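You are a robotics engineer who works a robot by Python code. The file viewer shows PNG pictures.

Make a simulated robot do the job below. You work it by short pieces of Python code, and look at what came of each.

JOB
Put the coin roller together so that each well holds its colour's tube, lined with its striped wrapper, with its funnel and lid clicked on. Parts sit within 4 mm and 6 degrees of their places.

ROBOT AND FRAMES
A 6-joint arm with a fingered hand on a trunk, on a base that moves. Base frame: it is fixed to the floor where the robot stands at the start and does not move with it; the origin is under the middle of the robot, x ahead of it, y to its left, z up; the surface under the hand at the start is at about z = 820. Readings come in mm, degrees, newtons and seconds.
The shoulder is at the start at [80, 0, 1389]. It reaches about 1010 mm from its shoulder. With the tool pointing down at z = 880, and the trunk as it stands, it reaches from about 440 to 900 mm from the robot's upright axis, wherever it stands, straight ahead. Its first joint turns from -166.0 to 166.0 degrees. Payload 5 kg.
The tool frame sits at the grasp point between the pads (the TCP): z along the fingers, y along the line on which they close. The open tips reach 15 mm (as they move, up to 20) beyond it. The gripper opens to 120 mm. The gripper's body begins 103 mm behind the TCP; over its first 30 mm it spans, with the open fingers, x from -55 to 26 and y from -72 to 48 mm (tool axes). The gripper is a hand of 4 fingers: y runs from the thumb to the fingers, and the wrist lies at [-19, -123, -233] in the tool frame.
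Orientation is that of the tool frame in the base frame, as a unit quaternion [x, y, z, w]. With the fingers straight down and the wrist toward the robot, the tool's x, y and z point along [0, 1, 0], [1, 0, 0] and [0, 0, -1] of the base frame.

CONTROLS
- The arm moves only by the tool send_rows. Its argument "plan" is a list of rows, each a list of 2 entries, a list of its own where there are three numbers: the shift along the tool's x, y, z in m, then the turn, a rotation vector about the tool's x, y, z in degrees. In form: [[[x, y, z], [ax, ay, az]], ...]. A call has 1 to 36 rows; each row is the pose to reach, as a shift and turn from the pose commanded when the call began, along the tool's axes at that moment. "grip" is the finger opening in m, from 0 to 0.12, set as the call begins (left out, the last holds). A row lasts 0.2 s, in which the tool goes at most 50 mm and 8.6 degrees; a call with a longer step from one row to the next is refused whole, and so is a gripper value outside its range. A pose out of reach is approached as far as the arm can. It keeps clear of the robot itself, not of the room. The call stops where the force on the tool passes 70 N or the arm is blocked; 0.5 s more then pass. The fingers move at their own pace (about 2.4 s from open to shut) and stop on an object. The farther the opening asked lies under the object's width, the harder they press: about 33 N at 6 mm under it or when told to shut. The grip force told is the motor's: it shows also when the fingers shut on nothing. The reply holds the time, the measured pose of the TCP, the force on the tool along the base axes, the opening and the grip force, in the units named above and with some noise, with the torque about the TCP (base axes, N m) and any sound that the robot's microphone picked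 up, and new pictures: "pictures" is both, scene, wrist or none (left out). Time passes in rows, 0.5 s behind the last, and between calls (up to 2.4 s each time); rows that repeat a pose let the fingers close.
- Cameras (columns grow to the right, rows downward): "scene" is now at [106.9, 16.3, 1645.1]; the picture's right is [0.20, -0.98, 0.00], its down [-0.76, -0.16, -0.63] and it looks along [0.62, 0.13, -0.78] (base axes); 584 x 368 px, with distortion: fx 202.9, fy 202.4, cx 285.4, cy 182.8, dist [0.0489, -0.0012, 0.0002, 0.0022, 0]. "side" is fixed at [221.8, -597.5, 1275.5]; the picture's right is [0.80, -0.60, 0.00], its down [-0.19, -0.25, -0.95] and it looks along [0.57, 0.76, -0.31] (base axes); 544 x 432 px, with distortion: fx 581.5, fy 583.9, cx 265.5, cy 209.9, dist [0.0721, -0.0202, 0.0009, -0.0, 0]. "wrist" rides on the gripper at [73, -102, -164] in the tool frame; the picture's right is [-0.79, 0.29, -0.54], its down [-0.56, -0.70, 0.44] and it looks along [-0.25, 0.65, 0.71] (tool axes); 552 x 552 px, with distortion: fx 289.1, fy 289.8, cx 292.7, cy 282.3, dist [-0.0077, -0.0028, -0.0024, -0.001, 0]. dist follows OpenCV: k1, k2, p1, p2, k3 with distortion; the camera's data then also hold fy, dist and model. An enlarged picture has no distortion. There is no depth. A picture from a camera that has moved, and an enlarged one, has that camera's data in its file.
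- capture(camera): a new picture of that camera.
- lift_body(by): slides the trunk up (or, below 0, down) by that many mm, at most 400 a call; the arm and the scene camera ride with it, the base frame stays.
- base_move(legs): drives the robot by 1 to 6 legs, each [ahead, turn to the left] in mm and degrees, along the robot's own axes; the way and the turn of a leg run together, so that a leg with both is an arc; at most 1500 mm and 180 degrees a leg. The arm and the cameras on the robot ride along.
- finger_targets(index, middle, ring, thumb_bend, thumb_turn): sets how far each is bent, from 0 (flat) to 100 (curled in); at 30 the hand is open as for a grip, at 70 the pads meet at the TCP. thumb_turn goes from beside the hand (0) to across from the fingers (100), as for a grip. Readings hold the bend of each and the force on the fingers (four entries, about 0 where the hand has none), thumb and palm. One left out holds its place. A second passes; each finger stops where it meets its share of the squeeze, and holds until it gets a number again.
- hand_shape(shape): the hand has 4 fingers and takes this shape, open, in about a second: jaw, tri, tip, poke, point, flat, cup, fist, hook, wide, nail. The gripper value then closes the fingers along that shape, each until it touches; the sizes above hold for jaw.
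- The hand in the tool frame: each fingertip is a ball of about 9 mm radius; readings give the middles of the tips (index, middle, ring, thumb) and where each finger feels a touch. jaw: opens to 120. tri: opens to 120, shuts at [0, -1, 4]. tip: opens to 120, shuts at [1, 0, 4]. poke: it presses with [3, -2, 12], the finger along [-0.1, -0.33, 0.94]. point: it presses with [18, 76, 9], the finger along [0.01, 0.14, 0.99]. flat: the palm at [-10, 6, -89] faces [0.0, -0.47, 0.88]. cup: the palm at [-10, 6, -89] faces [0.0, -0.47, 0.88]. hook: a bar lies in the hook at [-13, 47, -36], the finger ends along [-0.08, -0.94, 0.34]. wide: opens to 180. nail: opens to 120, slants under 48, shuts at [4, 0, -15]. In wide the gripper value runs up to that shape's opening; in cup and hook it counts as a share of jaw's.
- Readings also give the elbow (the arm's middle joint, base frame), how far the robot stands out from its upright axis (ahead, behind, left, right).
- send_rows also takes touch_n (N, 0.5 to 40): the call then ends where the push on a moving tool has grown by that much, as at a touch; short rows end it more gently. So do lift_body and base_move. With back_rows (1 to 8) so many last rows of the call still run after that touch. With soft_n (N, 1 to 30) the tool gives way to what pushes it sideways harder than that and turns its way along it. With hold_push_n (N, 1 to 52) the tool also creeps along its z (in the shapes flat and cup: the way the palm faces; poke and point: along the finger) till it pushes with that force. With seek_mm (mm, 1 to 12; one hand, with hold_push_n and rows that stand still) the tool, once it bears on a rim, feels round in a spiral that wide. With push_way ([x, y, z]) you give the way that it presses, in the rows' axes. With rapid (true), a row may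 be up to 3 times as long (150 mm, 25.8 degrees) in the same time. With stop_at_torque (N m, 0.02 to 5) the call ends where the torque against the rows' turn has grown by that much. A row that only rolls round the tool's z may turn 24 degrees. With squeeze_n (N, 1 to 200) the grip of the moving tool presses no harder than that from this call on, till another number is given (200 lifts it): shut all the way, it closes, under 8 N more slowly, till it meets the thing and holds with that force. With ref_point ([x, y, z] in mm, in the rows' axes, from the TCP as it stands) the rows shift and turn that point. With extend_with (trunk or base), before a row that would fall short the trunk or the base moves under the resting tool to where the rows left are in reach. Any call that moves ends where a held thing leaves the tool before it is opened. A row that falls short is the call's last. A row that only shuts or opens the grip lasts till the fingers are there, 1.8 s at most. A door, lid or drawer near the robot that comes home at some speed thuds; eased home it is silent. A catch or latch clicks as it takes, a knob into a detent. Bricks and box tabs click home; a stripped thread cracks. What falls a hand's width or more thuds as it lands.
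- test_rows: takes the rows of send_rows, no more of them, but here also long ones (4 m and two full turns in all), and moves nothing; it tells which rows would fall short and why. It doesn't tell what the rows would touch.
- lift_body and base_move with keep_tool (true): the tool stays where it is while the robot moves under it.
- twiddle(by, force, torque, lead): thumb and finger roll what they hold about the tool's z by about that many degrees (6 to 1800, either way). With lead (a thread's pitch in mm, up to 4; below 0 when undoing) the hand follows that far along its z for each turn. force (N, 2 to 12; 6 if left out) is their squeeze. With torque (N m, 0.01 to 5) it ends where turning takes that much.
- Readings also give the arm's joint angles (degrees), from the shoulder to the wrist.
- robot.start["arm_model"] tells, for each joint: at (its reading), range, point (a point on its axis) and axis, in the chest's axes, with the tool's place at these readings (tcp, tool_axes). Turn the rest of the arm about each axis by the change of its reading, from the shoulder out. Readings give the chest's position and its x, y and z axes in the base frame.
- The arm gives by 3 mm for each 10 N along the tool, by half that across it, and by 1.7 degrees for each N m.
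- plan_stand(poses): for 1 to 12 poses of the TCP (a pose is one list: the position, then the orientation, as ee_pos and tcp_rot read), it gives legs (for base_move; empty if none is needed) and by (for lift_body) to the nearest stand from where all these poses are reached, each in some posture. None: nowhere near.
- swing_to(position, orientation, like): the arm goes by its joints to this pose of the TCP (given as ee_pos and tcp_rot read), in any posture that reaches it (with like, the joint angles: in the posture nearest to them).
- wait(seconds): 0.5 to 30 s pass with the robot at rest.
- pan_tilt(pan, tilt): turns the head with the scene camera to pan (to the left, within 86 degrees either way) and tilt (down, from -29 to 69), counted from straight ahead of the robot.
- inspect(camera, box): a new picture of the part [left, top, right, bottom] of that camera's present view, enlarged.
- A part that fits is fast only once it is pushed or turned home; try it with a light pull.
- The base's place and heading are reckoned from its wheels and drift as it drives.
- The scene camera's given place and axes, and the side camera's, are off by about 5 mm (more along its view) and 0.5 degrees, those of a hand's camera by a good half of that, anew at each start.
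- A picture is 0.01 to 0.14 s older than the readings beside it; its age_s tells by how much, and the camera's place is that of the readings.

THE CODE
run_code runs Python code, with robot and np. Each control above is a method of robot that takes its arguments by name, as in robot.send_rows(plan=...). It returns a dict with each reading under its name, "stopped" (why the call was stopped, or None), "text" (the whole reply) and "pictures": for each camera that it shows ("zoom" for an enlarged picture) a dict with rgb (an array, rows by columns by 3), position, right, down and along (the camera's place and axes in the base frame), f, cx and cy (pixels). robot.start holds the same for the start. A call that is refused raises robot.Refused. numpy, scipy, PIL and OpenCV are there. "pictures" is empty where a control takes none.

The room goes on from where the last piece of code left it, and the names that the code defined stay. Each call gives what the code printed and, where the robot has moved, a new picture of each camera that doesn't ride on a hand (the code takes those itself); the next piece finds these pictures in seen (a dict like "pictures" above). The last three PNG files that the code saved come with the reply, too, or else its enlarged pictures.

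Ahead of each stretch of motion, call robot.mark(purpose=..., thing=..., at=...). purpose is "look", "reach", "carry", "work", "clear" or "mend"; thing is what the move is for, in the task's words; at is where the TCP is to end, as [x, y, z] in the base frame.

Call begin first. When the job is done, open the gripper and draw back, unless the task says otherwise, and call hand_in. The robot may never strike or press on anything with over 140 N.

Request:
begin()

```text
The code runs in /workdir/runs/start0.
clock: 0.0
ee_pos: [552.4, 454.6, 1162.8]
tcp_rot: [0.707, 0.707, 0.0, 0.0]
ft_force: [0.1, -0.5, 0.1]
torque: [-0.01, 0.02, -0.01]
grip_width: 119.6
grip_force: 0.0
shape: jaw
bend: [30.0, 30.0, 30.0, 30.0, 97.0]
finger forces: [0.0, 0.0, 0.0, 0.0, 0.0, 0.0]
fingertips: [[7.6, 68.3, 4.8], [-13.7, 68.9, 4.7], [-35.9, 68.8, -0.4], [0.0, -68.9, 1.9]]
joint angles: [-51.1, 47.6, 0.0, 96.5, -31.2, -115.2, 30.3]
elbow: [288.4, 251.9, 1144.3]
trunk travel left (down, up): [-668.0, 172.0]
robot x, y, heading: [3.0, 2.3, -0.3]
stands out: [645.0, 296.0, 544.0, 338.0]
chest position: [0.4, 0.6, 1388.8]
chest axes: [[1.0, 0.0, -0.0001], [0.0, 1.0, -0.0002], [0.0001, 0.0002, 1.0]]
head pan, tilt: [11.8, 50.9]
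at 0 s; pictures: scene, side
```

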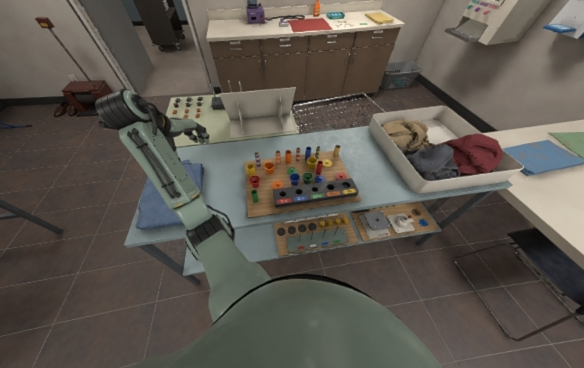

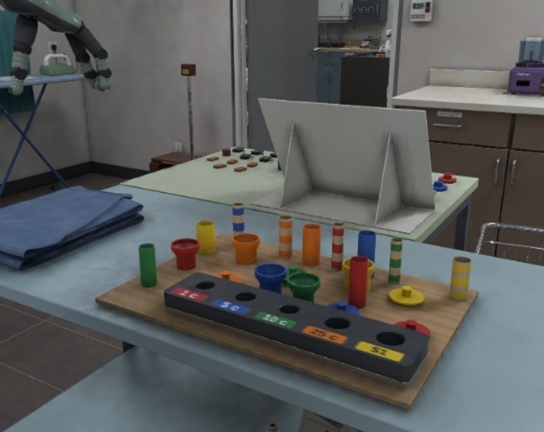

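```python
from PIL import Image
import json
print({k:(v if k not in('pictures',) else None) for k,v in robot.start.items() if k!='text'})
for c,p in robot.start['pictures'].items():
    print(c,{k:v for k,v in p.items() if k!='rgb'})
def save(p,name):
    Image.fromarray(p['rgb']).save(name)
z1=robot.inspect(camera='scene',box=[235,135,370,225])['pictures']['zoom']
print({k:v for k,v in z1.items() if k!='rgb'}, z1['rgb'].shape)
z2=robot.inspect(camera='side',box=[90,180,490,420])['pictures']['zoom']
print({k:v for k,v in z2.items() if k!='rgb'}, z2['rgb'].shape)
save(z1,'z1.png');save(z2,'z2.png')
w=robot.capture(camera='wrist')['pictures']['wrist']
save(w,'w.png')
```

```text
{'stopped': None, 'clock': 0.0, 'ee_pos': [552.4, 454.6, 1162.8], 'tcp_rot': [0.707, 0.707, 0.0, 0.0], 'ft_force': [0.1, -0.5, 0.1], 'torque': [-0.01, 0.02, -0.01], 'grip_width': 119.6, 'grip_force': 0.0, 'shape': 'jaw', 'bend': [30.0, 30.0, 30.0, 30.0, 97.0], 'finger forces': [0.0, 0.0, 0.0, 0.0, 0.0, 0.0], 'fingertips': [[7.6, 68.3, 4.8], [-13.7, 68.9, 4.7], [-35.9, 68.8, -0.4], [0.0, -68.9, 1.9]], 'joint angles': [-51.1, 47.6, 0.0, 96.5, -31.2, -115.2, 30.3], 'elbow': [288.4, 251.9, 1144.3], 'trunk travel left (down, up)': [-668.0, 172.0], 'robot x, y, heading': [3.0, 2.3, -0.3], 'stands out': [645.0, 296.0, 544.0, 338.0], 'chest position': [0.4, 0.6, 1388.8], 'chest axes': [[1.0, 0.0, -0.0001], [0.0, 1.0, -0.0002], [0.0001, 0.0002, 1.0]], 'head pan, tilt': [11.8, 50.9], 'pictures': None, 'arm_model': {'at': [-51.11, 47.63, 0.0, 96.5, -31.18, -115.17, 30.27], 'range': [[-164.0, 164.0], [-66.0, 124.0], [0.0, 0.0], [2.0, 147.0], [-164.0, 164.0], [-115.0, 115.0], [-172.0, 172.0]], 'point': [[79.9, -0.3, 105.1], [79.9, -0.2, 0.1], [136.5, 70.0, -82.2], [285.1, 254.2, -245.7], [344.8, 328.2, -180.2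], [429.8, 433.6, 7.1], [472.0, 433.6, -48.8]], 'axis': [[0.0001, 0.0002, -1.0], [0.7784, -0.6278, 0.0], [0.0, 0.0, 0.0], [0.7784, -0.6278, 0.0], [0.3678, 0.456, 0.8104], [0.4026, -0.8637, 0.3032], [0.6022, 0.0004, -0.7983]], 'slides': [False, False, False, False, False, False, False], 'tcp': [552.8, 453.2, -225.8], 'tool_axes': [[-0.0002, 1.0, 0.0003], [1.0, 0.0002, 0.0005], [0.0005, 0.0003, -1.0]]}}
scene {'position': array([ 106.9,   16.3, 1645.1]), 'right': array([ 2.044e-01, -9.789e-01,  1.000e-04]), 'down': array([-0.7593, -0.1587, -0.6311]), 'along': array([ 0.6178,  0.1289, -0.7757]), 'f': 202.9, 'cx': 285.4, 'cy': 182.8, 'fy': 202.4, 'dist': array([ 0.0489, -0.0012,  0.0002,  0.0022,  0.    ]), 'model': 'radial', 'age_s': 0.036}
wrist {'position': array([ 450.2,  526.7, 1326.9]), 'right': array([ 0.2886, -0.7891,  0.5422]), 'down': array([-0.7006, -0.56  , -0.4421]), 'along': array([ 0.6526, -0.2523, -0.7145]), 'f': 289.1, 'cx': 292.7, 'cy': 282.3, 'fy': 289.8, 'dist': array([-0.0077, -0.0028, -0.0024, -0.001 ,  0.    ]), 'model': 'radial', 'age_s': 0.047}
side {'position': array([ 221.8, -597.5, 1275.5]), 'right': array([ 0.802 , -0.5974,  0.    ]), 'down': array([-0.1867, -0.2506, -0.9499]), 'along': array([ 0.5675,  0.7618, -0.3125]), 'f': 581.5, 'cx': 265.5, 'cy': 209.9, 'fy': 583.9, 'dist': array([ 0.0721, -0.0202,  0.0009, -0.    ,  0.    ]), 'model': 'radial', 'age_s': 0.048}
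{'position': array([ 106.9,   16.3, 1645.1]), 'right': array([ 2.044e-01, -9.789e-01,  1.000e-04]), 'down': array([-0.7593, -0.1587, -0.6311]), 'along': array([ 0.6178,  0.1289, -0.7757]), 'f': 839.3, 'cx': 222.9, 'cy': 197.6, 'age_s': 0.036} (372, 584, 3)
{'position': array([ 221.8, -597.5, 1275.5]), 'right': array([ 0.802 , -0.5974,  0.    ]), 'down': array([-0.1867, -0.2506, -0.9499]), 'along': array([ 0.5675,  0.7618, -0.3125]), 'f': 797.6, 'cx': 239.1, 'cy': 133.2, 'age_s': 0.048} (435, 544, 3)
at 0 s; pictures: z1.png, z2.png, w.png
```

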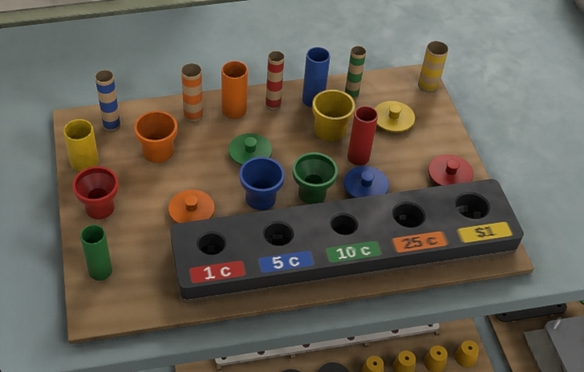

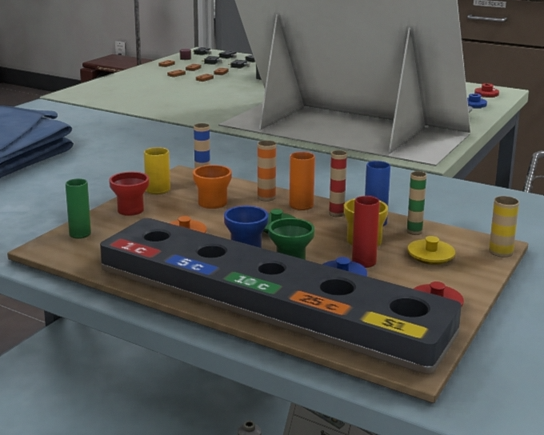

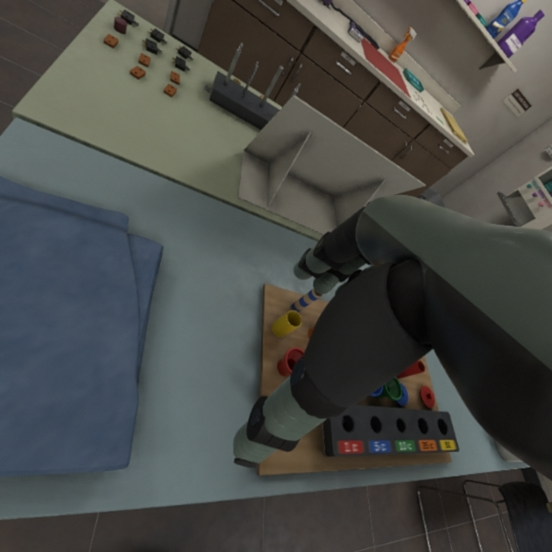

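```python
Z={}
def zoom(name,cam,box):
    p=robot.inspect(camera=cam,box=box)['pictures']['zoom']
    Z[name]=p
    im=Image.fromarray(p['rgb']); im=im.resize((im.width*2,im.height*2),Image.LANCZOS); im.save(name+'.png')
    print(name,{k:v for k,v in p.items() if k in('f','cx','cy')},p['rgb'].shape)
    return p
zoom('sA','scene',[243,143,323,200])
zoom('sB','scene',[290,140,370,197])
zoom('sC','scene',[270,168,362,215])
```

```text
sA {'f': 1323.1, 'cx': 307.7, 'cy': 259.7} (372, 584, 3)
sB {'f': 1324.9, 'cx': 3.7, 'cy': 279.5} (372, 584, 3)
sC {'f': 1297.6, 'cx': 98.7, 'cy': 130.4} (372, 584, 3)
at 0 s; pictures: sA.png, sB.png, sC.png
```

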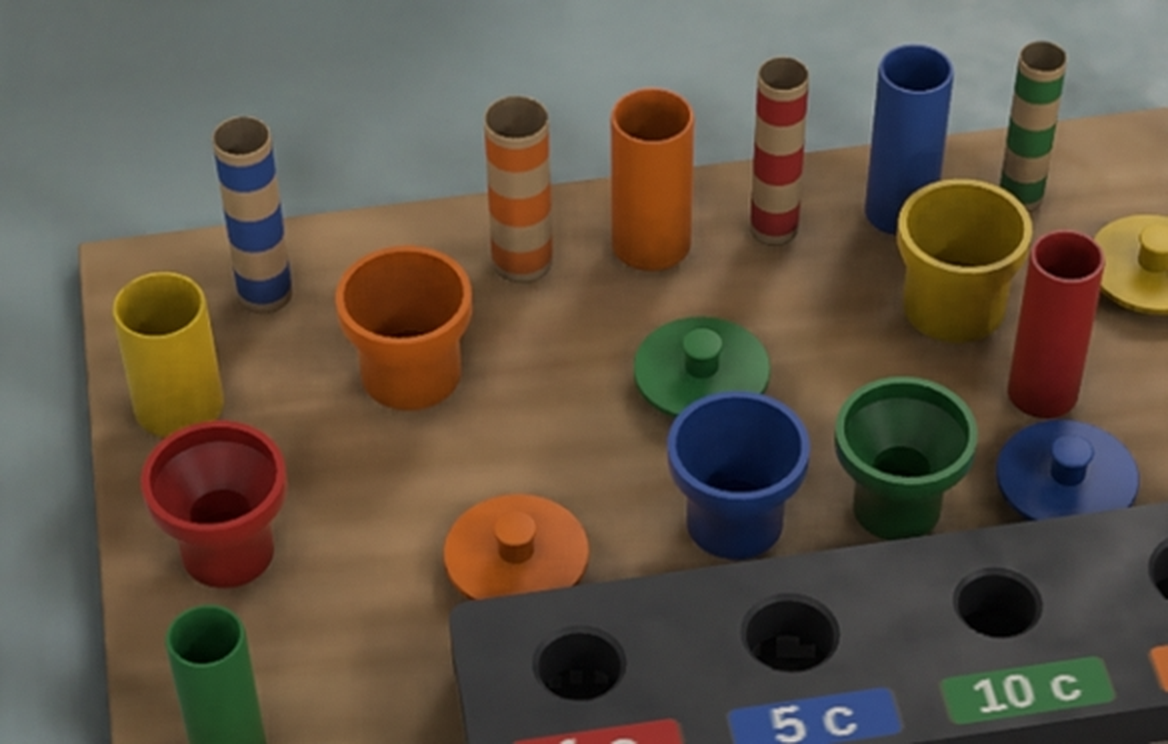

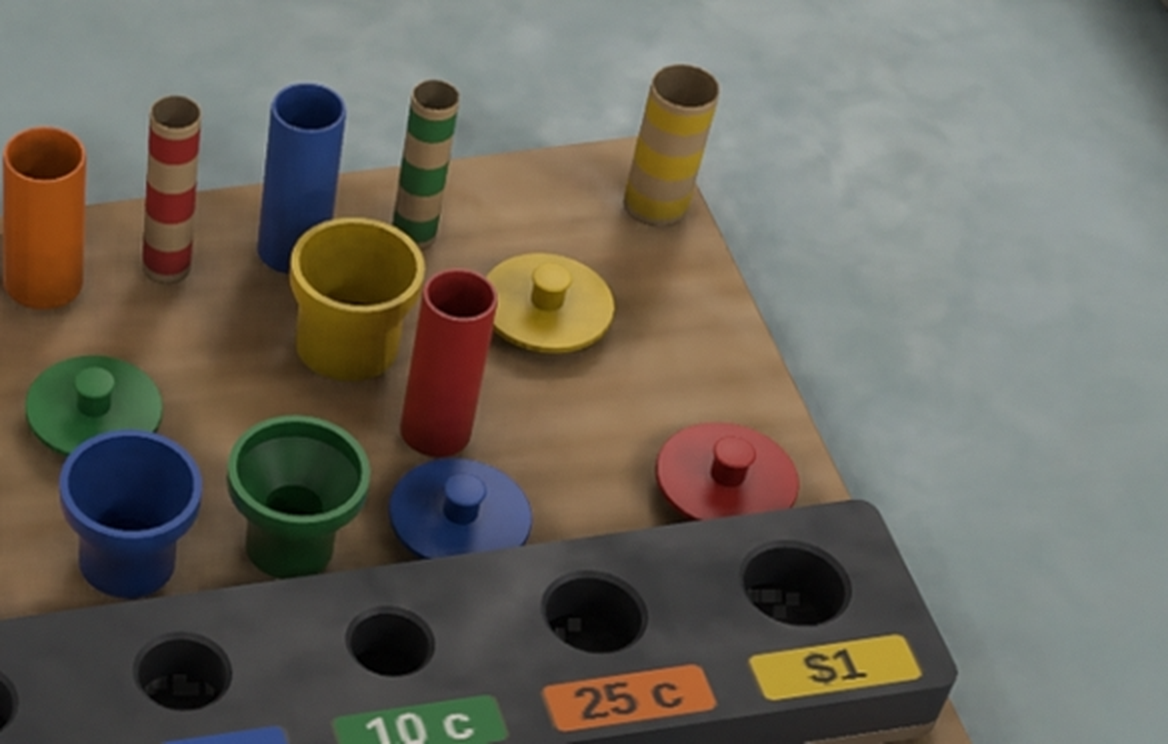

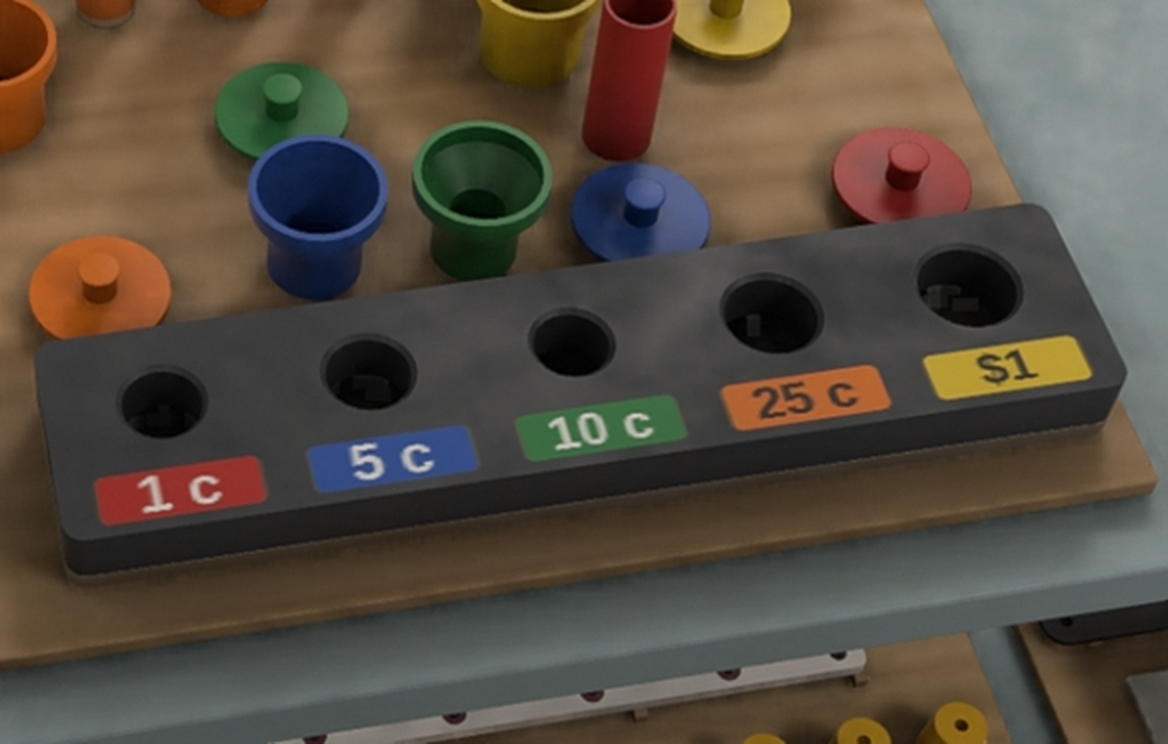

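```python
zoom('dA','side',[130,195,270,305])
zoom('dB','side',[245,205,385,315])
zoom('dC','side',[340,230,480,340])
```

```text
dA {'f': 2267.4, 'cx': 526.2, 'cy': 62.1} (435, 544, 3)
dB {'f': 2266.1, 'cx': 79.7, 'cy': 23.6} (435, 544, 3)
dC {'f': 2286.0, 'cx': -291.5, 'cy': -74.7} (435, 544, 3)
at 0 s; pictures: dA.png, dB.png, dC.png
```

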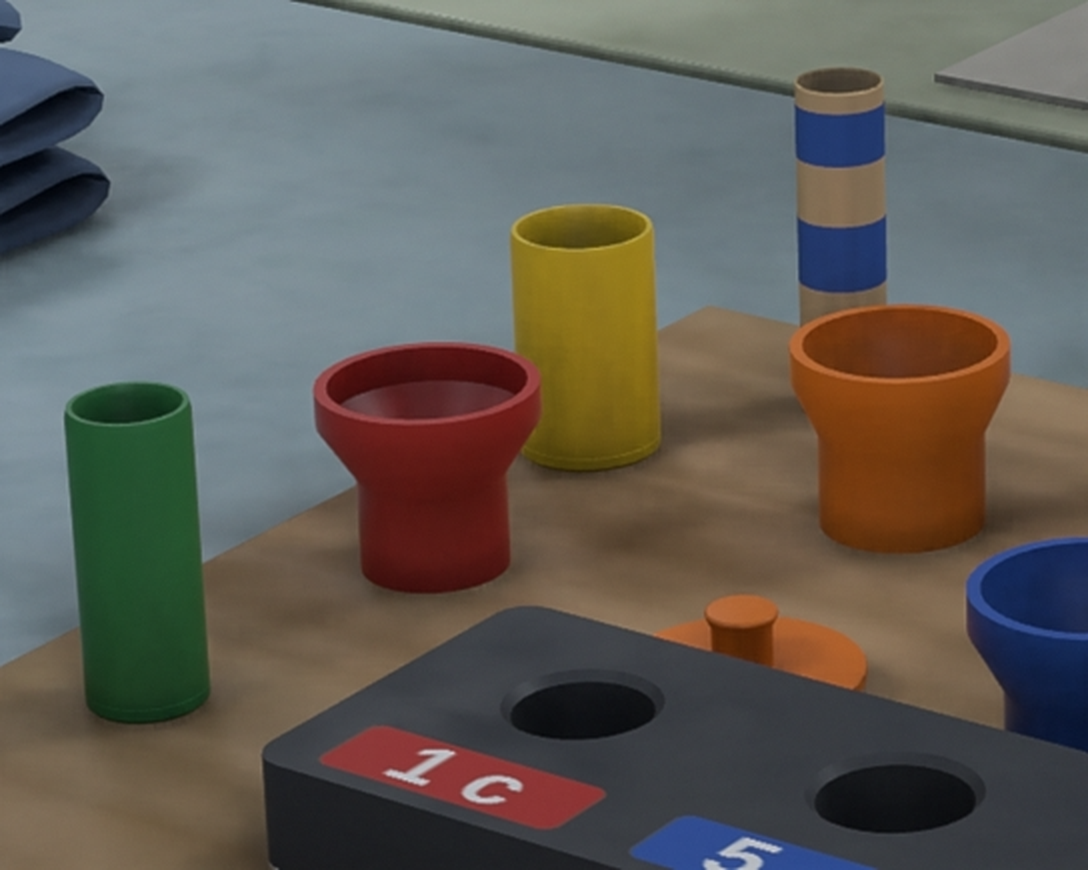

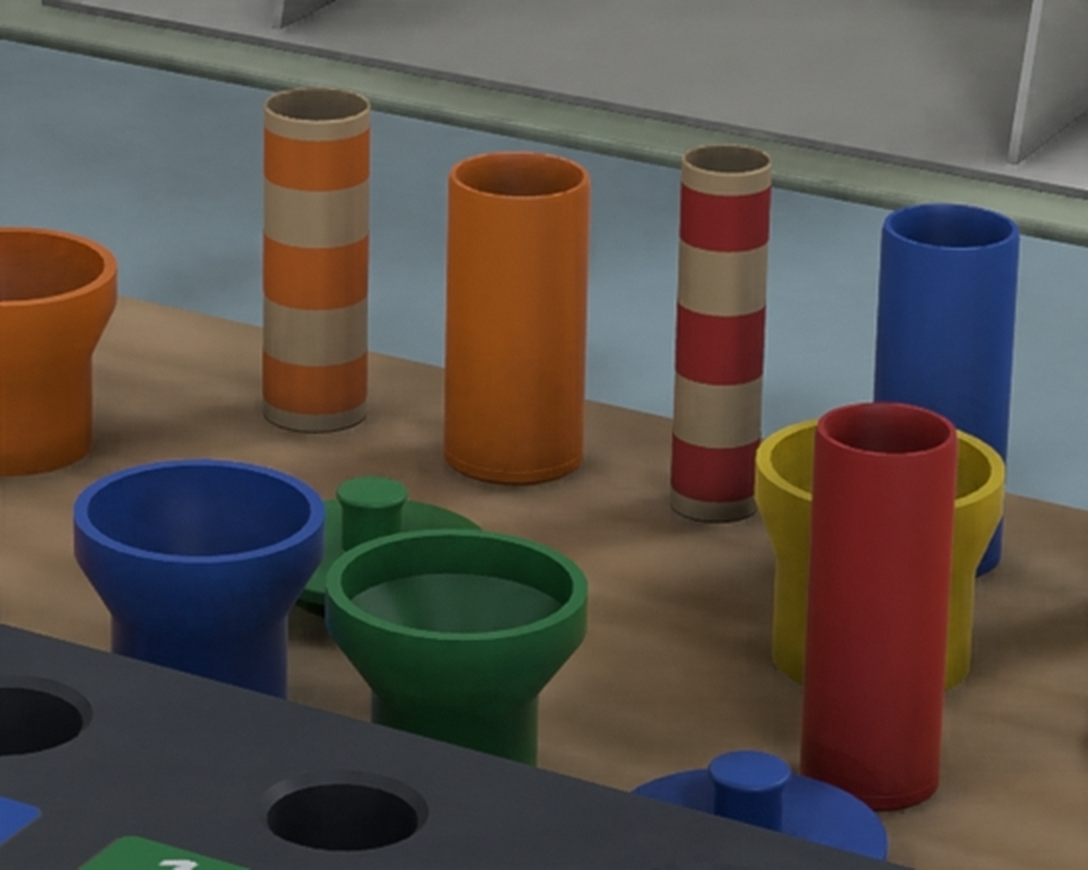

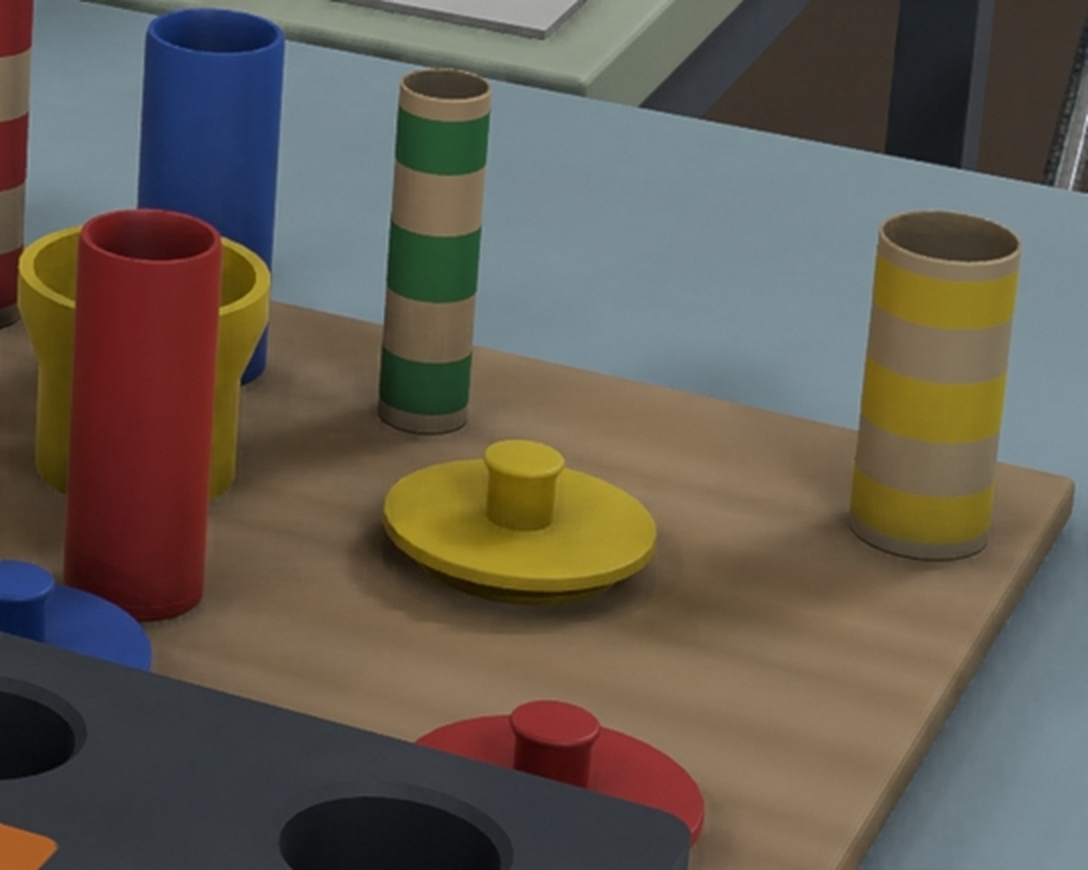

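```python
np.set_printoptions(precision=1,suppress=True,linewidth=160)
def ray(p,U,V,s=2):
    u=(U+0.5)/s-0.5; v=(V+0.5)/s-0.5
    d=p['along']+p['right']*(u-p['cx'])/p['f']+p['down']*(v-p['cy'])/p['f']
    return np.array(p['position'],float),d/np.linalg.norm(d)
def tri(rs):
    A=np.zeros((3,3));b=np.zeros(3)
    for o,d in rs:
        M=np.eye(3)-np.outer(d,d);A+=M;b+=M@o
    X=np.linalg.solve(A,b)
    return X,[np.linalg.norm(np.cross(X-o,d)) for o,d in rs]
def onz(r,z):
    o,d=r; return o+d*(z-o[2])/d[2]
picks={
'Wb':[('sA',243,135),('dA',839,81)],'Ty':[('sA',160,304),('dA',582,227)],'Fr':[('sA',214,471),('dA',427,382)],
'Tg':[('sA',206,634),('dA',128,403)],'Fo':[('sA',404,295),('dA',900,343)],'Lo':[('sA',515,527),('dA',741,611)],
'Hr':[('sA',580,662),('dA',582,704)],'Hb':[('sA',790,632),('dA',895,792)],'Hg':[('sA',997,602),('dB',343,810)],
'Wo':[('sA',517,118),('dB',317,104)],'To':[('sA',652,115),('dB',519,174)],'Wr':[('sA',783,75),('dB',726,159)],
'Tb':[('sA',915,68),('dB',950,226)],'Tr':[('sA',1065,256),('dB',886,428)],'Fb':[('sA',739,441),('dB',199,510)],
'Fg':[('sA',906,428),('dB',457,585)],'Lg':[('sA',702,344),('dB',372,492)],'Lb':[('sA',1072,452),('dB',749,771)],
'Fy':[('sA',964,225),('dC',144,272)],'Wg':[('sA',1042,58),('dC',445,84)],'Wy':[('sB',685,87),('dC',949,237)],
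'Ly':[('sB',551,277),('dC',524,458)],'Lr':[('sB',734,454),('dC',555,722)],'Hy':[('sB',796,582),('dC',393,845)]}
P0={}
for k in sorted(picks):
    X,e=tri([ray(Z[n],u,v) for n,u,v in picks[k]]); P0[k]=X
    print(k,X,np.array(e))
zoom('dD','side',[150,262,290,372])
zoom('dE','side',[300,290,440,400])
zoom('sD','scene',[240,165,320,222])
```

```text
Fb [758.  105.4 883.1] [2.5 2.5]
Fg [777.8  44.2 883. ] [2.4 2.4]
Fo [808.2 249.6 882.2] [1.7 1.7]
Fr [704.3 296.4 881.9] [2.1 2.1]
Fy [891.3  36.2 883.1] [2.5 2.5]
Hb [683.4  72.4 870. ] [1.7 1.7]
Hg [712.1   0.2 870.5] [1.8 1.8]
Hr [654.8 144.4 869.8] [1.7 1.7]
Hy [ 769.5 -144.7  871.4] [2.6 2.6]
Lb [799.2 -20.1 860.4] [2. 2.]
Lg [827.  131.8 859.4] [2. 2.]
Lo [719.3 184.1 859. ] [1.8 1.8]
Lr [ 839.4 -121.8  861.3] [2.1 2.1]
Ly [923.5 -43.5 860.7] [2.6 2.6]
Tb [941.5  66.3 918.4] [2.6 2.6]
Tg [614.3 268.  906.5] [1.4 1.4]
To [901.1 168.  910. ] [2.3 2.3]
Tr [848.7  -5.  916.3] [2.1 2.1]
Ty [772.3 337.9 894.7] [1.9 1.9]
Wb [840.2 321.5 924.9] [2.3 2.3]
Wg [960.7  15.9 916.7] [2.4 2.4]
Wo [880.1 219.3 917.7] [2.1 2.1]
Wr [920.3 117.7 924.1] [2.3 2.3]
Wy [1001.   -86.1  905.4] [2.9 2.9]
dD {'f': 2266.1, 'cx': 448.4, 'cy': -195.9} (435, 544, 3)
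dE {'f': 2276.6, 'cx': -134.1, 'cy': -305.0} (435, 544, 3)
sD {'f': 1323.1, 'cx': 327.3, 'cy': 116.4} (372, 584, 3)
at 0 s; pictures: dD.png, dE.png, sD.png
```

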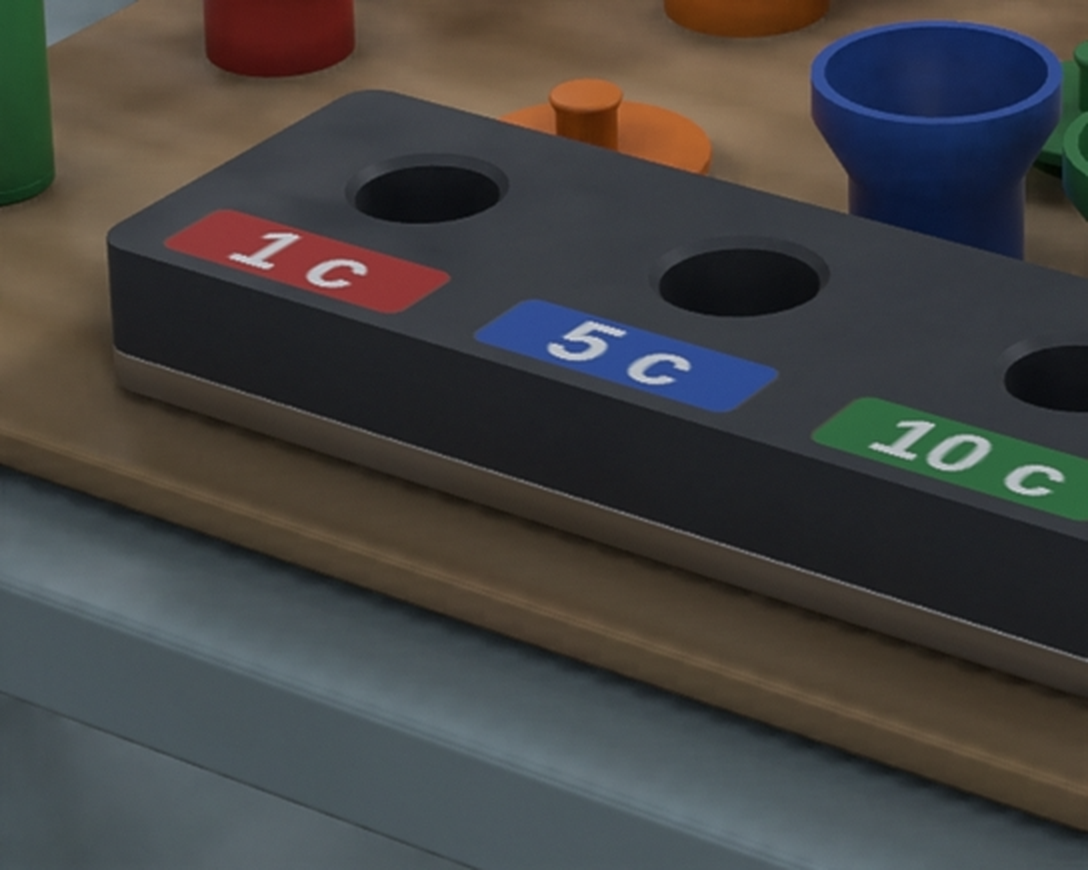

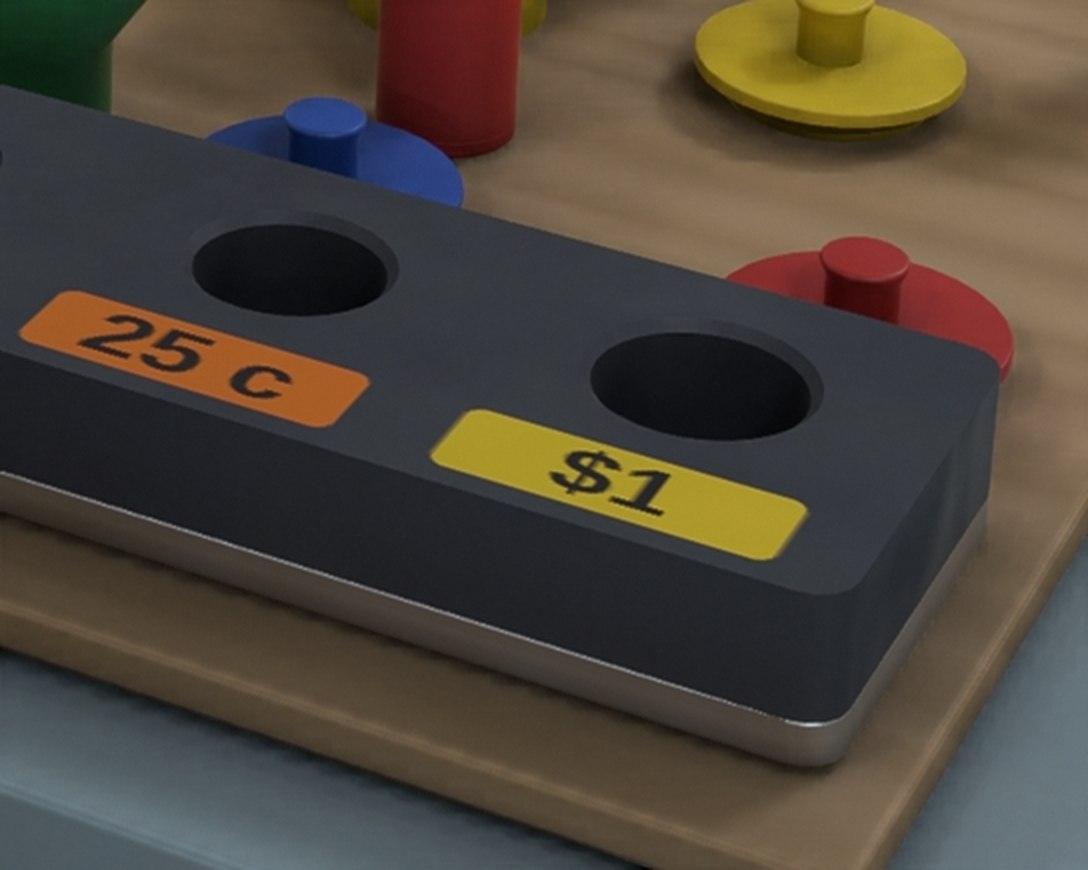

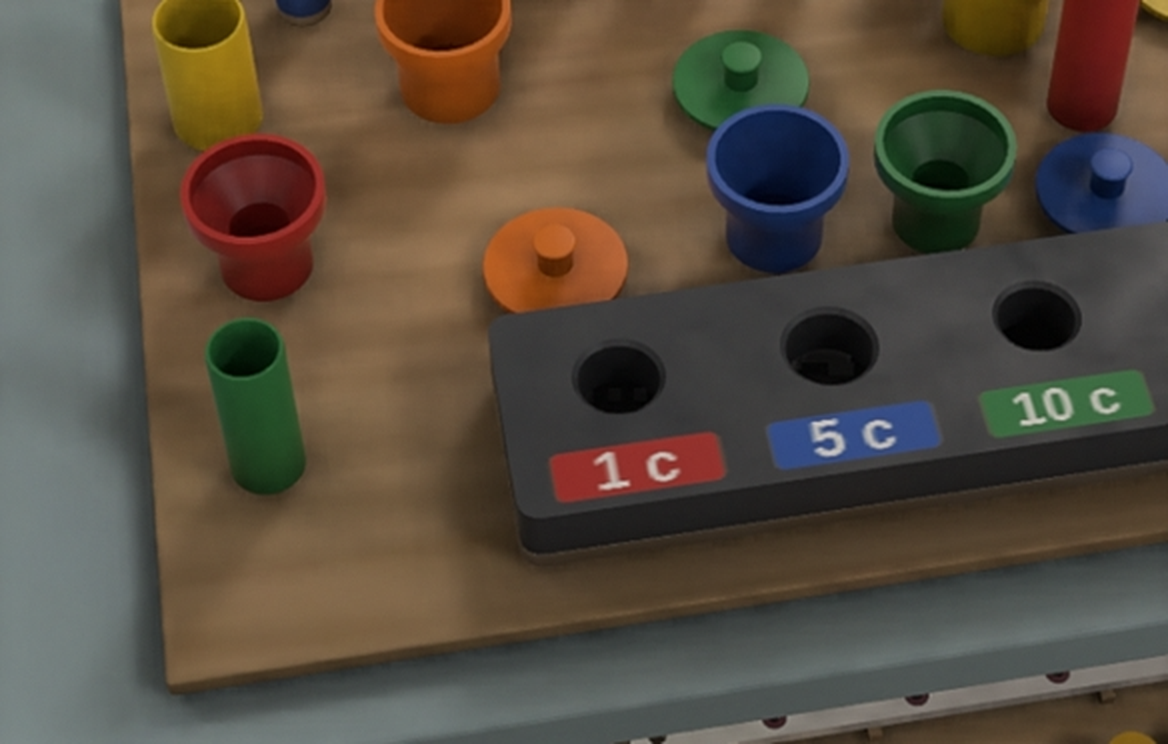

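```python
from scipy.spatial.transform import Rotation as Rot
from scipy.optimize import least_squares
import cv2
S0=robot.start['pictures']['scene']
def rayd(p,u,v):
    K=np.array([[p['f'],0,p['cx']],[0,p.get('fy',p['f']),p['cy']],[0,0,1]])
    x,y=cv2.undistortPoints(np.array([[[u,v]]],float),K,np.array(p.get('dist',np.zeros(5)),float))[0,0]
    d=p['along']+p['right']*x+p['down']*y
    return np.array(p['position'],float),d/np.linalg.norm(d)
for uv in [(124,241),(300,214),(510,183)]:
    print('edge',onz(rayd(S0,*uv),822))
for nm,u,v in [('sD',170,686),('sD',1160,530),('sA',82,246),('sC',1158,482)]:
    print('board',onz(ray(Z[nm],u,v),834))
print('table edge',onz(ray(Z['sD'],1160,620),822),onz(ray(Z['sC'],10,738),822),onz(ray(Z['sC'],1160,555),822))
AM=robot.start['arm_model']
def fk(q,chest=np.array([0,0,1388.8]),head=0):
    R=np.eye(3);t=np.zeros(3);pts=[]
    for i in range(7):
        a=np.array(AM['axis'][i]);p=np.array(AM['point'][i])
        pts.append(R@p+t)
        if np.linalg.norm(a)<.5: continue
        Ri=Rot.from_rotvec(a/np.linalg.norm(a)*np.radians(q[i]-AM['at'][i])).as_matrix()
        t=R@(p-Ri@p)+t;R=R@Ri
    H=Rot.from_euler('z',head,degrees=True).as_matrix()
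    return H@(R@np.array(AM['tcp'])+t)+chest, H@R@np.array(AM['tool_axes']).T, np.array(pts)@H.T+chest
def Rdown(yaw):
    return Rot.from_euler('z',yaw,degrees=True).as_matrix()@np.array([[0,1,0],[1,0,0],[0,0,-1.]])
rng=np.array(AM['range']);idx=[0,1,3,4,5,6]
def ik(p,R,q0,chest=np.array([0,0,1388.8]),head=0):
    def f(x):
        q=np.zeros(7);q[idx]=x
        a,B,_=fk(q,chest,head)
        return np.r_[a-p,Rot.from_matrix(B@R.T).as_rotvec()*300]
    r=least_squares(f,np.clip(np.array(q0)[idx],rng[idx,0]+.01,rng[idx,1]-.01),bounds=(rng[idx,0],rng[idx,1]))
    q=np.zeros(7);q[idx]=r.x
    return q,np.linalg.norm(r.fun)
for ch,hd in [((0,0,1389),0),((130,30,1389),20),((130,30,1300),20)]:
  print('stand',ch,hd)
  for yaw in (22,67,112,-23):
    s=''
    for k in ['Tg','Hr','Hy','Wb','Wy','Lr']:
        q,e=ik(P0[k],Rdown(yaw),[-10,47,0,60,0,-90,0],np.array(ch,float),hd)
        s+=f"\n   {k} e{e:.0f} q{np.round(q)} elbow{np.round(fk(q,np.array(ch,float),hd)[2][3])}"
    print(' yaw',yaw,s)
```

```text
edge [320.9 744.7 822. ]
edge [593.2  48.6 822. ]
edge [ 988.2 -932.5  822. ]
board [520.3 274.4 834. ]
board [654.7 -56.2 834. ]
board [854.9 407.7 834. ]
board [ 721.9 -225.   834. ]
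table edge [624.6 -60.6 822. ] [534.8 173.8 822. ] [ 697.3 -228.5  822. ]
stand (0, 0, 1389) 0
 yaw 22 
   Tg e0 q[-26.  17.   0. 101.  -2. -82.   3.] elbow[ 221.   67. 1011.]
   Hr e0 q[-10.  16.   0.  97.   8. -76. -12.] elbow[ 224.   25. 1007.]
   Hy e0 q[ 20.  37.   0.  62.  25. -72. -44.] elbow[ 341.  -94. 1089.]
   Wb e0 q[-22.  57.   0.  32.   0. -52.  -1.] elbow[ 418.  133. 1201.]
   Wy e96 q[ 10.  66.   0.  12.  25. -39. -44.] elbow[ 462.  -65. 1258.]
   Lr e0 q[ 16.  52.   0.  32.  26. -56. -47.] elbow[ 412.  -95. 1169.]
 yaw 67 
   Tg e0 q[-16.  24.   0.  91.  28. -89. -45.] elbow[ 272.   56. 1033.]
   Hr e0 q[ -3.  25.   0.  82.  33. -90. -59.] elbow[ 289.    9. 1038.]
   Hy e11 q[ 22.  63.   0.  12.  38. -76. -99.] elbow[ 432. -141. 1236.]
   Wb e33 q[-16.  67.   0.  12.  33. -55. -64.] elbow[ 455.  105. 1266.]
   Wy e154 q[ 12.  67.   0.  12.  38. -58. -91.] elbow[ 462.  -82. 1269.]
   Lr e56 q[ 18.  63.   0.  12.  38. -68. -96.] elbow[ 442. -118. 1238.]
 yaw 112 
   Tg e0 q[ -15.   38.    0.   66.   38. -106.  -87.] elbow[ 351.   73. 1092.]
   Hr e0 q[  -3.   41.    0.   54.   36. -105. -102.] elbow[ 377.   18. 1109.]
   Hy e70 q[  18.   65.    0.   12.   27.  -93. -132.] elbow[ 445. -122. 1250.]
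   Wb e100 q[ -15.   69.    0.   12.   36.  -75. -103.] elbow[ 460.  102. 1277.]
   Wy e215 q[  11.   70.    0.   12.   30.  -76. -126.] elbow[ 468.  -74. 1284.]
   Lr e115 q[  15.   65.    0.   12.   28.  -86. -131.] elbow[ 452. -102. 1253.]
 yaw -23 
   Tg e0 q[-36.  22.   0.  94. -31. -94.  50.] elbow[ 232.  109. 1026.]
   Hr e0 q[-21.  17.   0.  95. -25. -84.  40.] elbow[ 226.   56. 1011.]
   Hy e0 q[ 11.  31.   0.  73.  -8. -68.  12.] elbow[ 316.  -48. 1059.]
   Wb e12 q[-29.  67.   0.  12. -34. -57.  65.] elbow[ 421.  187. 1264.]
   Wy e78 q[  4.  66.   0.  12. -18. -36.  29.] elbow[ 466.  -28. 1256.]
   Lr e0 q[  8.  43.   0.  50. -11. -57.  18.] elbow[ 381.  -43. 1115.]
stand (130, 30, 1389) 20
 yaw 22 
   Tg e0 q[ -6.  -1.   0. 125.  -2. -87.   3.] elbow[235.  71. 981.]
   Hr e0 q[ 16.  -2.   0. 119.  11. -82. -16.] elbow[229.  59. 981.]
   Hy e0 q[ 50.  23.   0.  86.  28. -85. -49.] elbow[ 374.  -41. 1030.]
   Wb e0 q[ -1.  30.   0.  83.   1. -77.  -1.] elbow[ 428.  142. 1057.]
   Wy e9 q[ 37.  65.   0.  12.  29. -49. -52.] elbow[ 575.  -53. 1253.]
   Lr e0 q[ 45.  31.   0.  72.  27. -77. -47.] elbow[ 424.  -44. 1058.]
 yaw 67 
   Tg e0 q[  7.   6.   0. 116.  29. -98. -43.] elbow[286.  76. 989.]
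   Hr e0 q[  25.    8.    0.  107.   35. -100.  -60.] elbow[302.  49. 992.]
   Hy e0 q[  51.   38.    0.   60.   37. -102.  -91.] elbow[ 447.  -89. 1093.]
   Wb e0 q[  7.  39.   0.  68.  29. -84. -51.] elbow[ 483.  123. 1096.]
   Wy e74 q[ 39.  67.   0.  12.  38. -69. -95.] elbow[ 574.  -67. 1263.]
   Lr e0 q[ 46.  50.   0.  35.  37. -88. -95.] elbow[ 509.  -93. 1160.]
 yaw 112 
   Tg e13 q[   7.   18.    0.   99.   42. -115.  -80.] elbow[ 362.   92. 1013.]
   Hr e28 q[  22.   20.    0.   88.   39. -115.  -97.] elbow[ 378.   52. 1019.]
   Hy e3 q[  46.   62.    0.   12.   24. -102. -139.] elbow[ 545. -110. 1235.]
   Wb e2 q[   7.   67.    0.   12.   37.  -86. -104.] elbow[ 585.  143. 1264.]
   Wy e135 q[  36.   69.    0.   12.   28.  -87. -130.] elbow[ 583.  -52. 1277.]
   Lr e44 q[  42.   63.    0.   12.   26.  -96. -136.] elbow[ 558.  -87. 1240.]
 yaw -23 
   Tg e0 q[ -20.    4.    0.  119.  -33. -102.   50.] elbow[259. 102. 986.]
   Hr e0 q[  0.  -1.   0. 119. -24. -88.  37.] elbow[233.  67. 981.]
   Hy e0 q[ 41.  16.   0.  97.  -1. -76.   2.] elbow[ 343.    4. 1008.]
   Wb e0 q[-10.  34.   0.  76. -29. -87.  48.] elbow[ 432.  187. 1074.]
   Wy e0 q[ 30.  52.   0.  40. -10. -56.  16.] elbow[ 544.    0. 1167.]
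   Lr e0 q[ 36.  24.   0.  83.  -4. -70.   7.] elbow[ 396.    2. 1031.]
stand (130, 30, 1300) 20
 yaw 22 
   Tg e0 q[  -6.    7.    0.  133.   -2. -104.    3.] elbow[287.  97. 901.]
   Hr e0 q[ 16.   4.   0. 129.  11. -98. -13.] elbow[275.  62. 897.]
   Hy e0 q[ 50.  27.   0.  95.  29. -96. -42.] elbow[396. -54. 956.]
   Wb e0 q[ -1.  35.   0.  91.   1. -89.  -1.] elbow[455. 152. 990.]
   Wy e0 q[ 37.  62.   0.  34.  24. -67. -43.] elbow[ 567.  -52. 1143.]
   Lr e0 q[ 45.  34.   0.  82.  26. -88. -41.] elbow[439. -51. 982.]
 yaw 67 
   Tg e0 q[   7.   14.    0.  124.   31. -111.  -35.] elbow[335.  88. 913.]
   Hr e0 q[  25.   14.    0.  116.   38. -112.  -51.] elbow[340.  46. 914.]
   Hy e0 q[  51.   40.    0.   71.   40. -112.  -83.] elbow[ 457.  -95. 1015.]
   Wb e0 q[  7.  43.   0.  76.  29. -94. -45.] elbow[ 502.  128. 1028.]
   Wy e57 q[ 39.  73.   0.  12.  37. -76. -91.] elbow[ 584.  -72. 1217.]
   Lr e0 q[  46.   49.    0.   52.   38. -101.  -86.] elbow[ 504.  -91. 1064.]
 yaw 112 
   Tg e62 q[   7.   19.    0.  107.   47. -115.  -71.] elbow[371.  94. 928.]
   Hr e81 q[  21.   20.    0.   98.   44. -115.  -89.] elbow[379.  53. 930.]
   Hy e16 q[  46.   64.    0.   22.   26. -115. -133.] elbow[ 549. -111. 1156.]
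   Wb e0 q[   7.   61.    0.   39.   38. -103.  -91.] elbow[ 571.  140. 1138.]
   Wy e119 q[  36.   75.    0.   12.   29.  -94. -127.] elbow[ 592.  -56. 1229.]
   Lr e23 q[  42.   69.    0.   12.   27. -104. -133.] elbow[ 571.  -92. 1193.]
 yaw -23 
   Tg e0 q[ -20.   12.    0.  127.  -36. -115.   40.] elbow[299. 136. 910.]
   Hr e0 q[   0.    5.    0.  128.  -25. -103.   30.] elbow[276.  82. 898.]
   Hy e0 q[ 41.  21.   0. 106.  -1. -90.   1.] elbow[373.  -8. 933.]
   Wb e0 q[-10.  39.   0.  84. -29. -97.  43.] elbow[ 453.  199. 1007.]
   Wy e0 q[ 30.  53.   0.  53.  -9. -70.  14.] elbow[ 547.   -0. 1083.]
   Lr e0 q[ 36.  27.   0.  93.  -4. -83.   6.] elbow[418.  -5. 956.]
at 0 s; pictures: none, as the robot has not moved
```

```python
P0['Ho']=(P0['Hg']+P0['Hy'])/2
def feas(p,yaw,ch,hd):
    q,e=ik(np.array(p,float),Rdown(yaw),[-10,40,0,70,0,-90,22-yaw],np.array(ch,float),hd)
    return e<0.5 and q[3]>20 and q[5]>-113
tests={'Tg':(P0['Tg'],[895,1000]),'Hr':(P0['Hr'],[900,1040]),'Hg':(P0['Hg'],[900,1040]),'Hy':(P0['Hy'],[890,1030]),'Wb':(P0['Wb'],[910,1030]),'Wy':(P0['Wy'],[890,1020]),'Wg':(P0['Wg'],[905,1030]),'Lr':(P0['Lr'],[850,1000]),'Lo':(P0['Lo'],[850,1000]),'Lb':(P0['Lb'],[850,1000])}
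for ch,hd in [((150,0,1389),10),((150,0,1450),10),((190,-70,1389),20),((190,-70,1450),20)]:
    print('stand',ch,hd)
    for k,(p,zs) in tests.items():
        out=[]
        for z in zs:
            ok=[y for y in range(-98,143,15) if feas([p[0],p[1],z],y,ch,hd)]
            out.append((z,(min(ok),max(ok),len(ok)) if ok else None))
        print('  ',k,out)
```

```text
stand (150, 0, 1389) 10
   Tg [(895, (-38, 97, 10)), (1000, (-8, 67, 6))]
   Hr [(900, (-53, 82, 10)), (1040, None)]
   Hg [(900, (-68, 67, 10)), (1040, (-23, 22, 4))]
   Hy [(890, (-98, 82, 13)), (1030, (-68, 37, 8))]
   Wb [(910, (-68, 112, 13)), (1030, (-53, 127, 13))]
   Wy [(890, (-53, 22, 6)), (1020, (-68, 37, 8))]
   Wg [(905, (-68, 52, 9)), (1030, (-83, 67, 11))]
   Lr [(850, (-98, 82, 13)), (1000, (-83, 67, 11))]
   Lo [(850, (-68, 112, 13)), (1000, (-23, 67, 7))]
   Lb [(850, (-98, 127, 16)), (1000, (-53, 67, 9))]
stand (150, 0, 1450) 10
   Tg [(895, (-53, 127, 13)), (1000, (-23, 97, 9))]
   Hr [(900, (-68, 97, 12)), (1040, (-23, 67, 7))]
   Hg [(900, (-83, 82, 12)), (1040, (-53, 52, 8))]
   Hy [(890, (-98, 112, 15)), (1030, (-83, 52, 10))]
   Wb [(910, (-53, 97, 11)), (1030, (-83, 112, 14))]
   Wy [(890, (-38, 7, 4)), (1020, (-68, 37, 8))]
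   Wg [(905, (-68, 52, 9)), (1030, (-83, 67, 11))]
   Lr [(850, (-98, 67, 12)), (1000, (-98, 112, 15))]
   Lo [(850, (-83, 142, 16)), (1000, (-38, 82, 9))]
   Lb [(850, (-98, 112, 15)), (1000, (-68, 82, 11))]
stand (190, -70, 1389) 20
   Tg [(895, (-23, 112, 10)), (1000, (7, 82, 6))]
   Hr [(900, (-38, 97, 10)), (1040, None)]
   Hg [(900, (-53, 67, 9)), (1040, (7, 7, 1))]
   Hy [(890, (-83, 67, 11)), (1030, (-38, 22, 5))]
   Wb [(910, (-68, 112, 13)), (1030, (-53, 127, 13))]
   Wy [(890, (-68, 52, 9)), (1020, (-83, 67, 11))]
   Wg [(905, (-83, 82, 12)), (1030, (-83, 97, 13))]
   Lr [(850, (-98, 112, 15)), (1000, (-68, 52, 9))]
   Lo [(850, (-53, 112, 12)), (1000, (-23, 67, 7))]
   Lb [(850, (-83, 97, 13)), (1000, (-53, 52, 8))]
stand (190, -70, 1450) 20
   Tg [(895, (-38, 127, 12)), (1000, (-8, 97, 8))]
   Hr [(900, (-53, 112, 12)), (1040, (-8, 67, 6))]
   Hg [(900, (-68, 82, 11)), (1040, (-38, 52, 7))]
   Hy [(890, (-98, 82, 13)), (1030, (-68, 52, 9))]
   Wb [(910, (-53, 97, 11)), (1030, (-68, 127, 14))]
   Wy [(890, (-53, 37, 7)), (1020, (-83, 52, 10))]
   Wg [(905, (-68, 67, 10)), (1030, (-98, 82, 13))]
   Lr [(850, (-98, 97, 14)), (1000, (-83, 82, 12))]
   Lo [(850, (-83, 142, 16)), (1000, (-38, 97, 10))]
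   Lb [(850, (-98, 142, 17)), (1000, (-68, 67, 10))]
at 0 s; pictures: none, as the robot has not moved
```

```python
def brief(r,keys=('ee_pos','tcp_rot','ft_force','torque','grip_width','grip_force','finger forces','joint angles','chest position')):
    print('t',r.get('clock'),'stopped:',r.get('stopped'),'|',' '.join(f"{k}={r[k]}" for k in keys if k in r))
robot.mark(purpose='reach',thing='coin roller parts',at=[598,575,1218])
r=robot.hand_shape(shape='tri'); print(r['text'])
r=robot.base_move(legs=[[155,12]]); print(r['text'])
r=robot.lift_body(by=55); print(r['text']); last=r
```

```text
clock: 0.9
ee_pos: [552.3, 454.6, 1162.8]
tcp_rot: [0.707, 0.707, 0.0, 0.0]
ft_force: [-0.6, 0.3, -0.1]
torque: [-0.01, -0.01, 0.0]
grip_width: 118.4
grip_force: 0.1
shape: tri
bend: [31.0, 30.0, 94.0, 30.0, 97.0]
finger forces: [0.1, 0.1, 0.0, 0.0, 0.0, 0.0]
fingertips: [[11.5, 68.4, 4.0], [-10.7, 69.4, 3.8], [-33.2, -7.7, -63.4], [-0.3, -70.6, 2.1]]
joint angles: [-51.1, 47.6, 0.0, 96.5, -31.2, -115.2, 30.3]
elbow: [288.4, 251.9, 1144.3]
trunk travel left (down, up): [-668.0, 172.0]
robot x, y, heading: [3.0, 2.3, -0.3]
stands out: [645.0, 296.0, 545.0, 338.0]
chest position: [0.3, 0.6, 1388.8]
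chest axes: [[1.0, 0.0, 0.0], [0.0, 1.0, -0.0002], [0.0, 0.0002, 1.0]]
head pan, tilt: [11.8, 50.9]
clock: 3.0
ee_pos: [597.1, 576.0, 1164.4]
tcp_rot: [0.629, 0.777, 0.001, 0.0]
ft_force: [-0.4, 0.2, 0.1]
torque: [0.04, -0.05, 0.01]
grip_width: 118.4
grip_force: 0.0
shape: tri
bend: [31.0, 30.0, 95.0, 30.0, 97.0]
finger forces: [0.1, 0.0, 0.0, 0.0, 0.0, 0.1]
fingertips: [[11.5, 68.4, 4.0], [-10.7, 69.4, 3.8], [-33.1, -9.8, -65.4], [-0.3, -70.6, 2.1]]
joint angles: [-51.1, 47.7, 0.0, 96.5, -31.2, -115.2, 30.3]
elbow: [377.2, 327.3, 1142.8]
trunk travel left (down, up): [-668.0, 172.0]
robot x, y, heading: [150.1, 20.8, 11.9]
stands out: [644.0, 296.0, 544.0, 338.0]
chest position: [149.9, 16.0, 1389.8]
chest axes: [[0.978, 0.2084, 0.0007], [-0.2084, 0.978, 0.0], [-0.0006, -0.0002, 1.0]]
head pan, tilt: [11.8, 50.9]
clock: 4.2
ee_pos: [598.5, 575.4, 1216.8]
tcp_rot: [0.629, 0.778, 0.001, 0.0]
ft_force: [0.0, 0.0, -0.9]
torque: [0.02, 0.01, -0.03]
grip_width: 118.4
grip_force: 0.1
shape: tri
bend: [31.0, 30.0, 95.0, 30.0, 97.0]
finger forces: [0.0, 0.1, 0.0, 0.0, 0.0, 0.1]
fingertips: [[11.5, 68.4, 4.0], [-10.7, 69.4, 3.8], [-33.1, -9.8, -65.4], [-0.3, -70.6, 2.1]]
joint angles: [-51.1, 47.6, 0.0, 96.5, -31.2, -115.1, 30.3]
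elbow: [376.6, 323.7, 1199.0]
trunk travel left (down, up): [-723.0, 117.0]
robot x, y, heading: [150.0, 20.7, 11.9]
stands out: [645.0, 296.0, 545.0, 338.0]
chest position: [152.1, 17.0, 1444.1]
chest axes: [[0.978, 0.2086, -0.0001], [-0.2086, 0.978, -0.0002], [0.0001, 0.0003, 1.0]]
head pan, tilt: [11.8, 50.9]
at 4 s; pictures: scene, side
```

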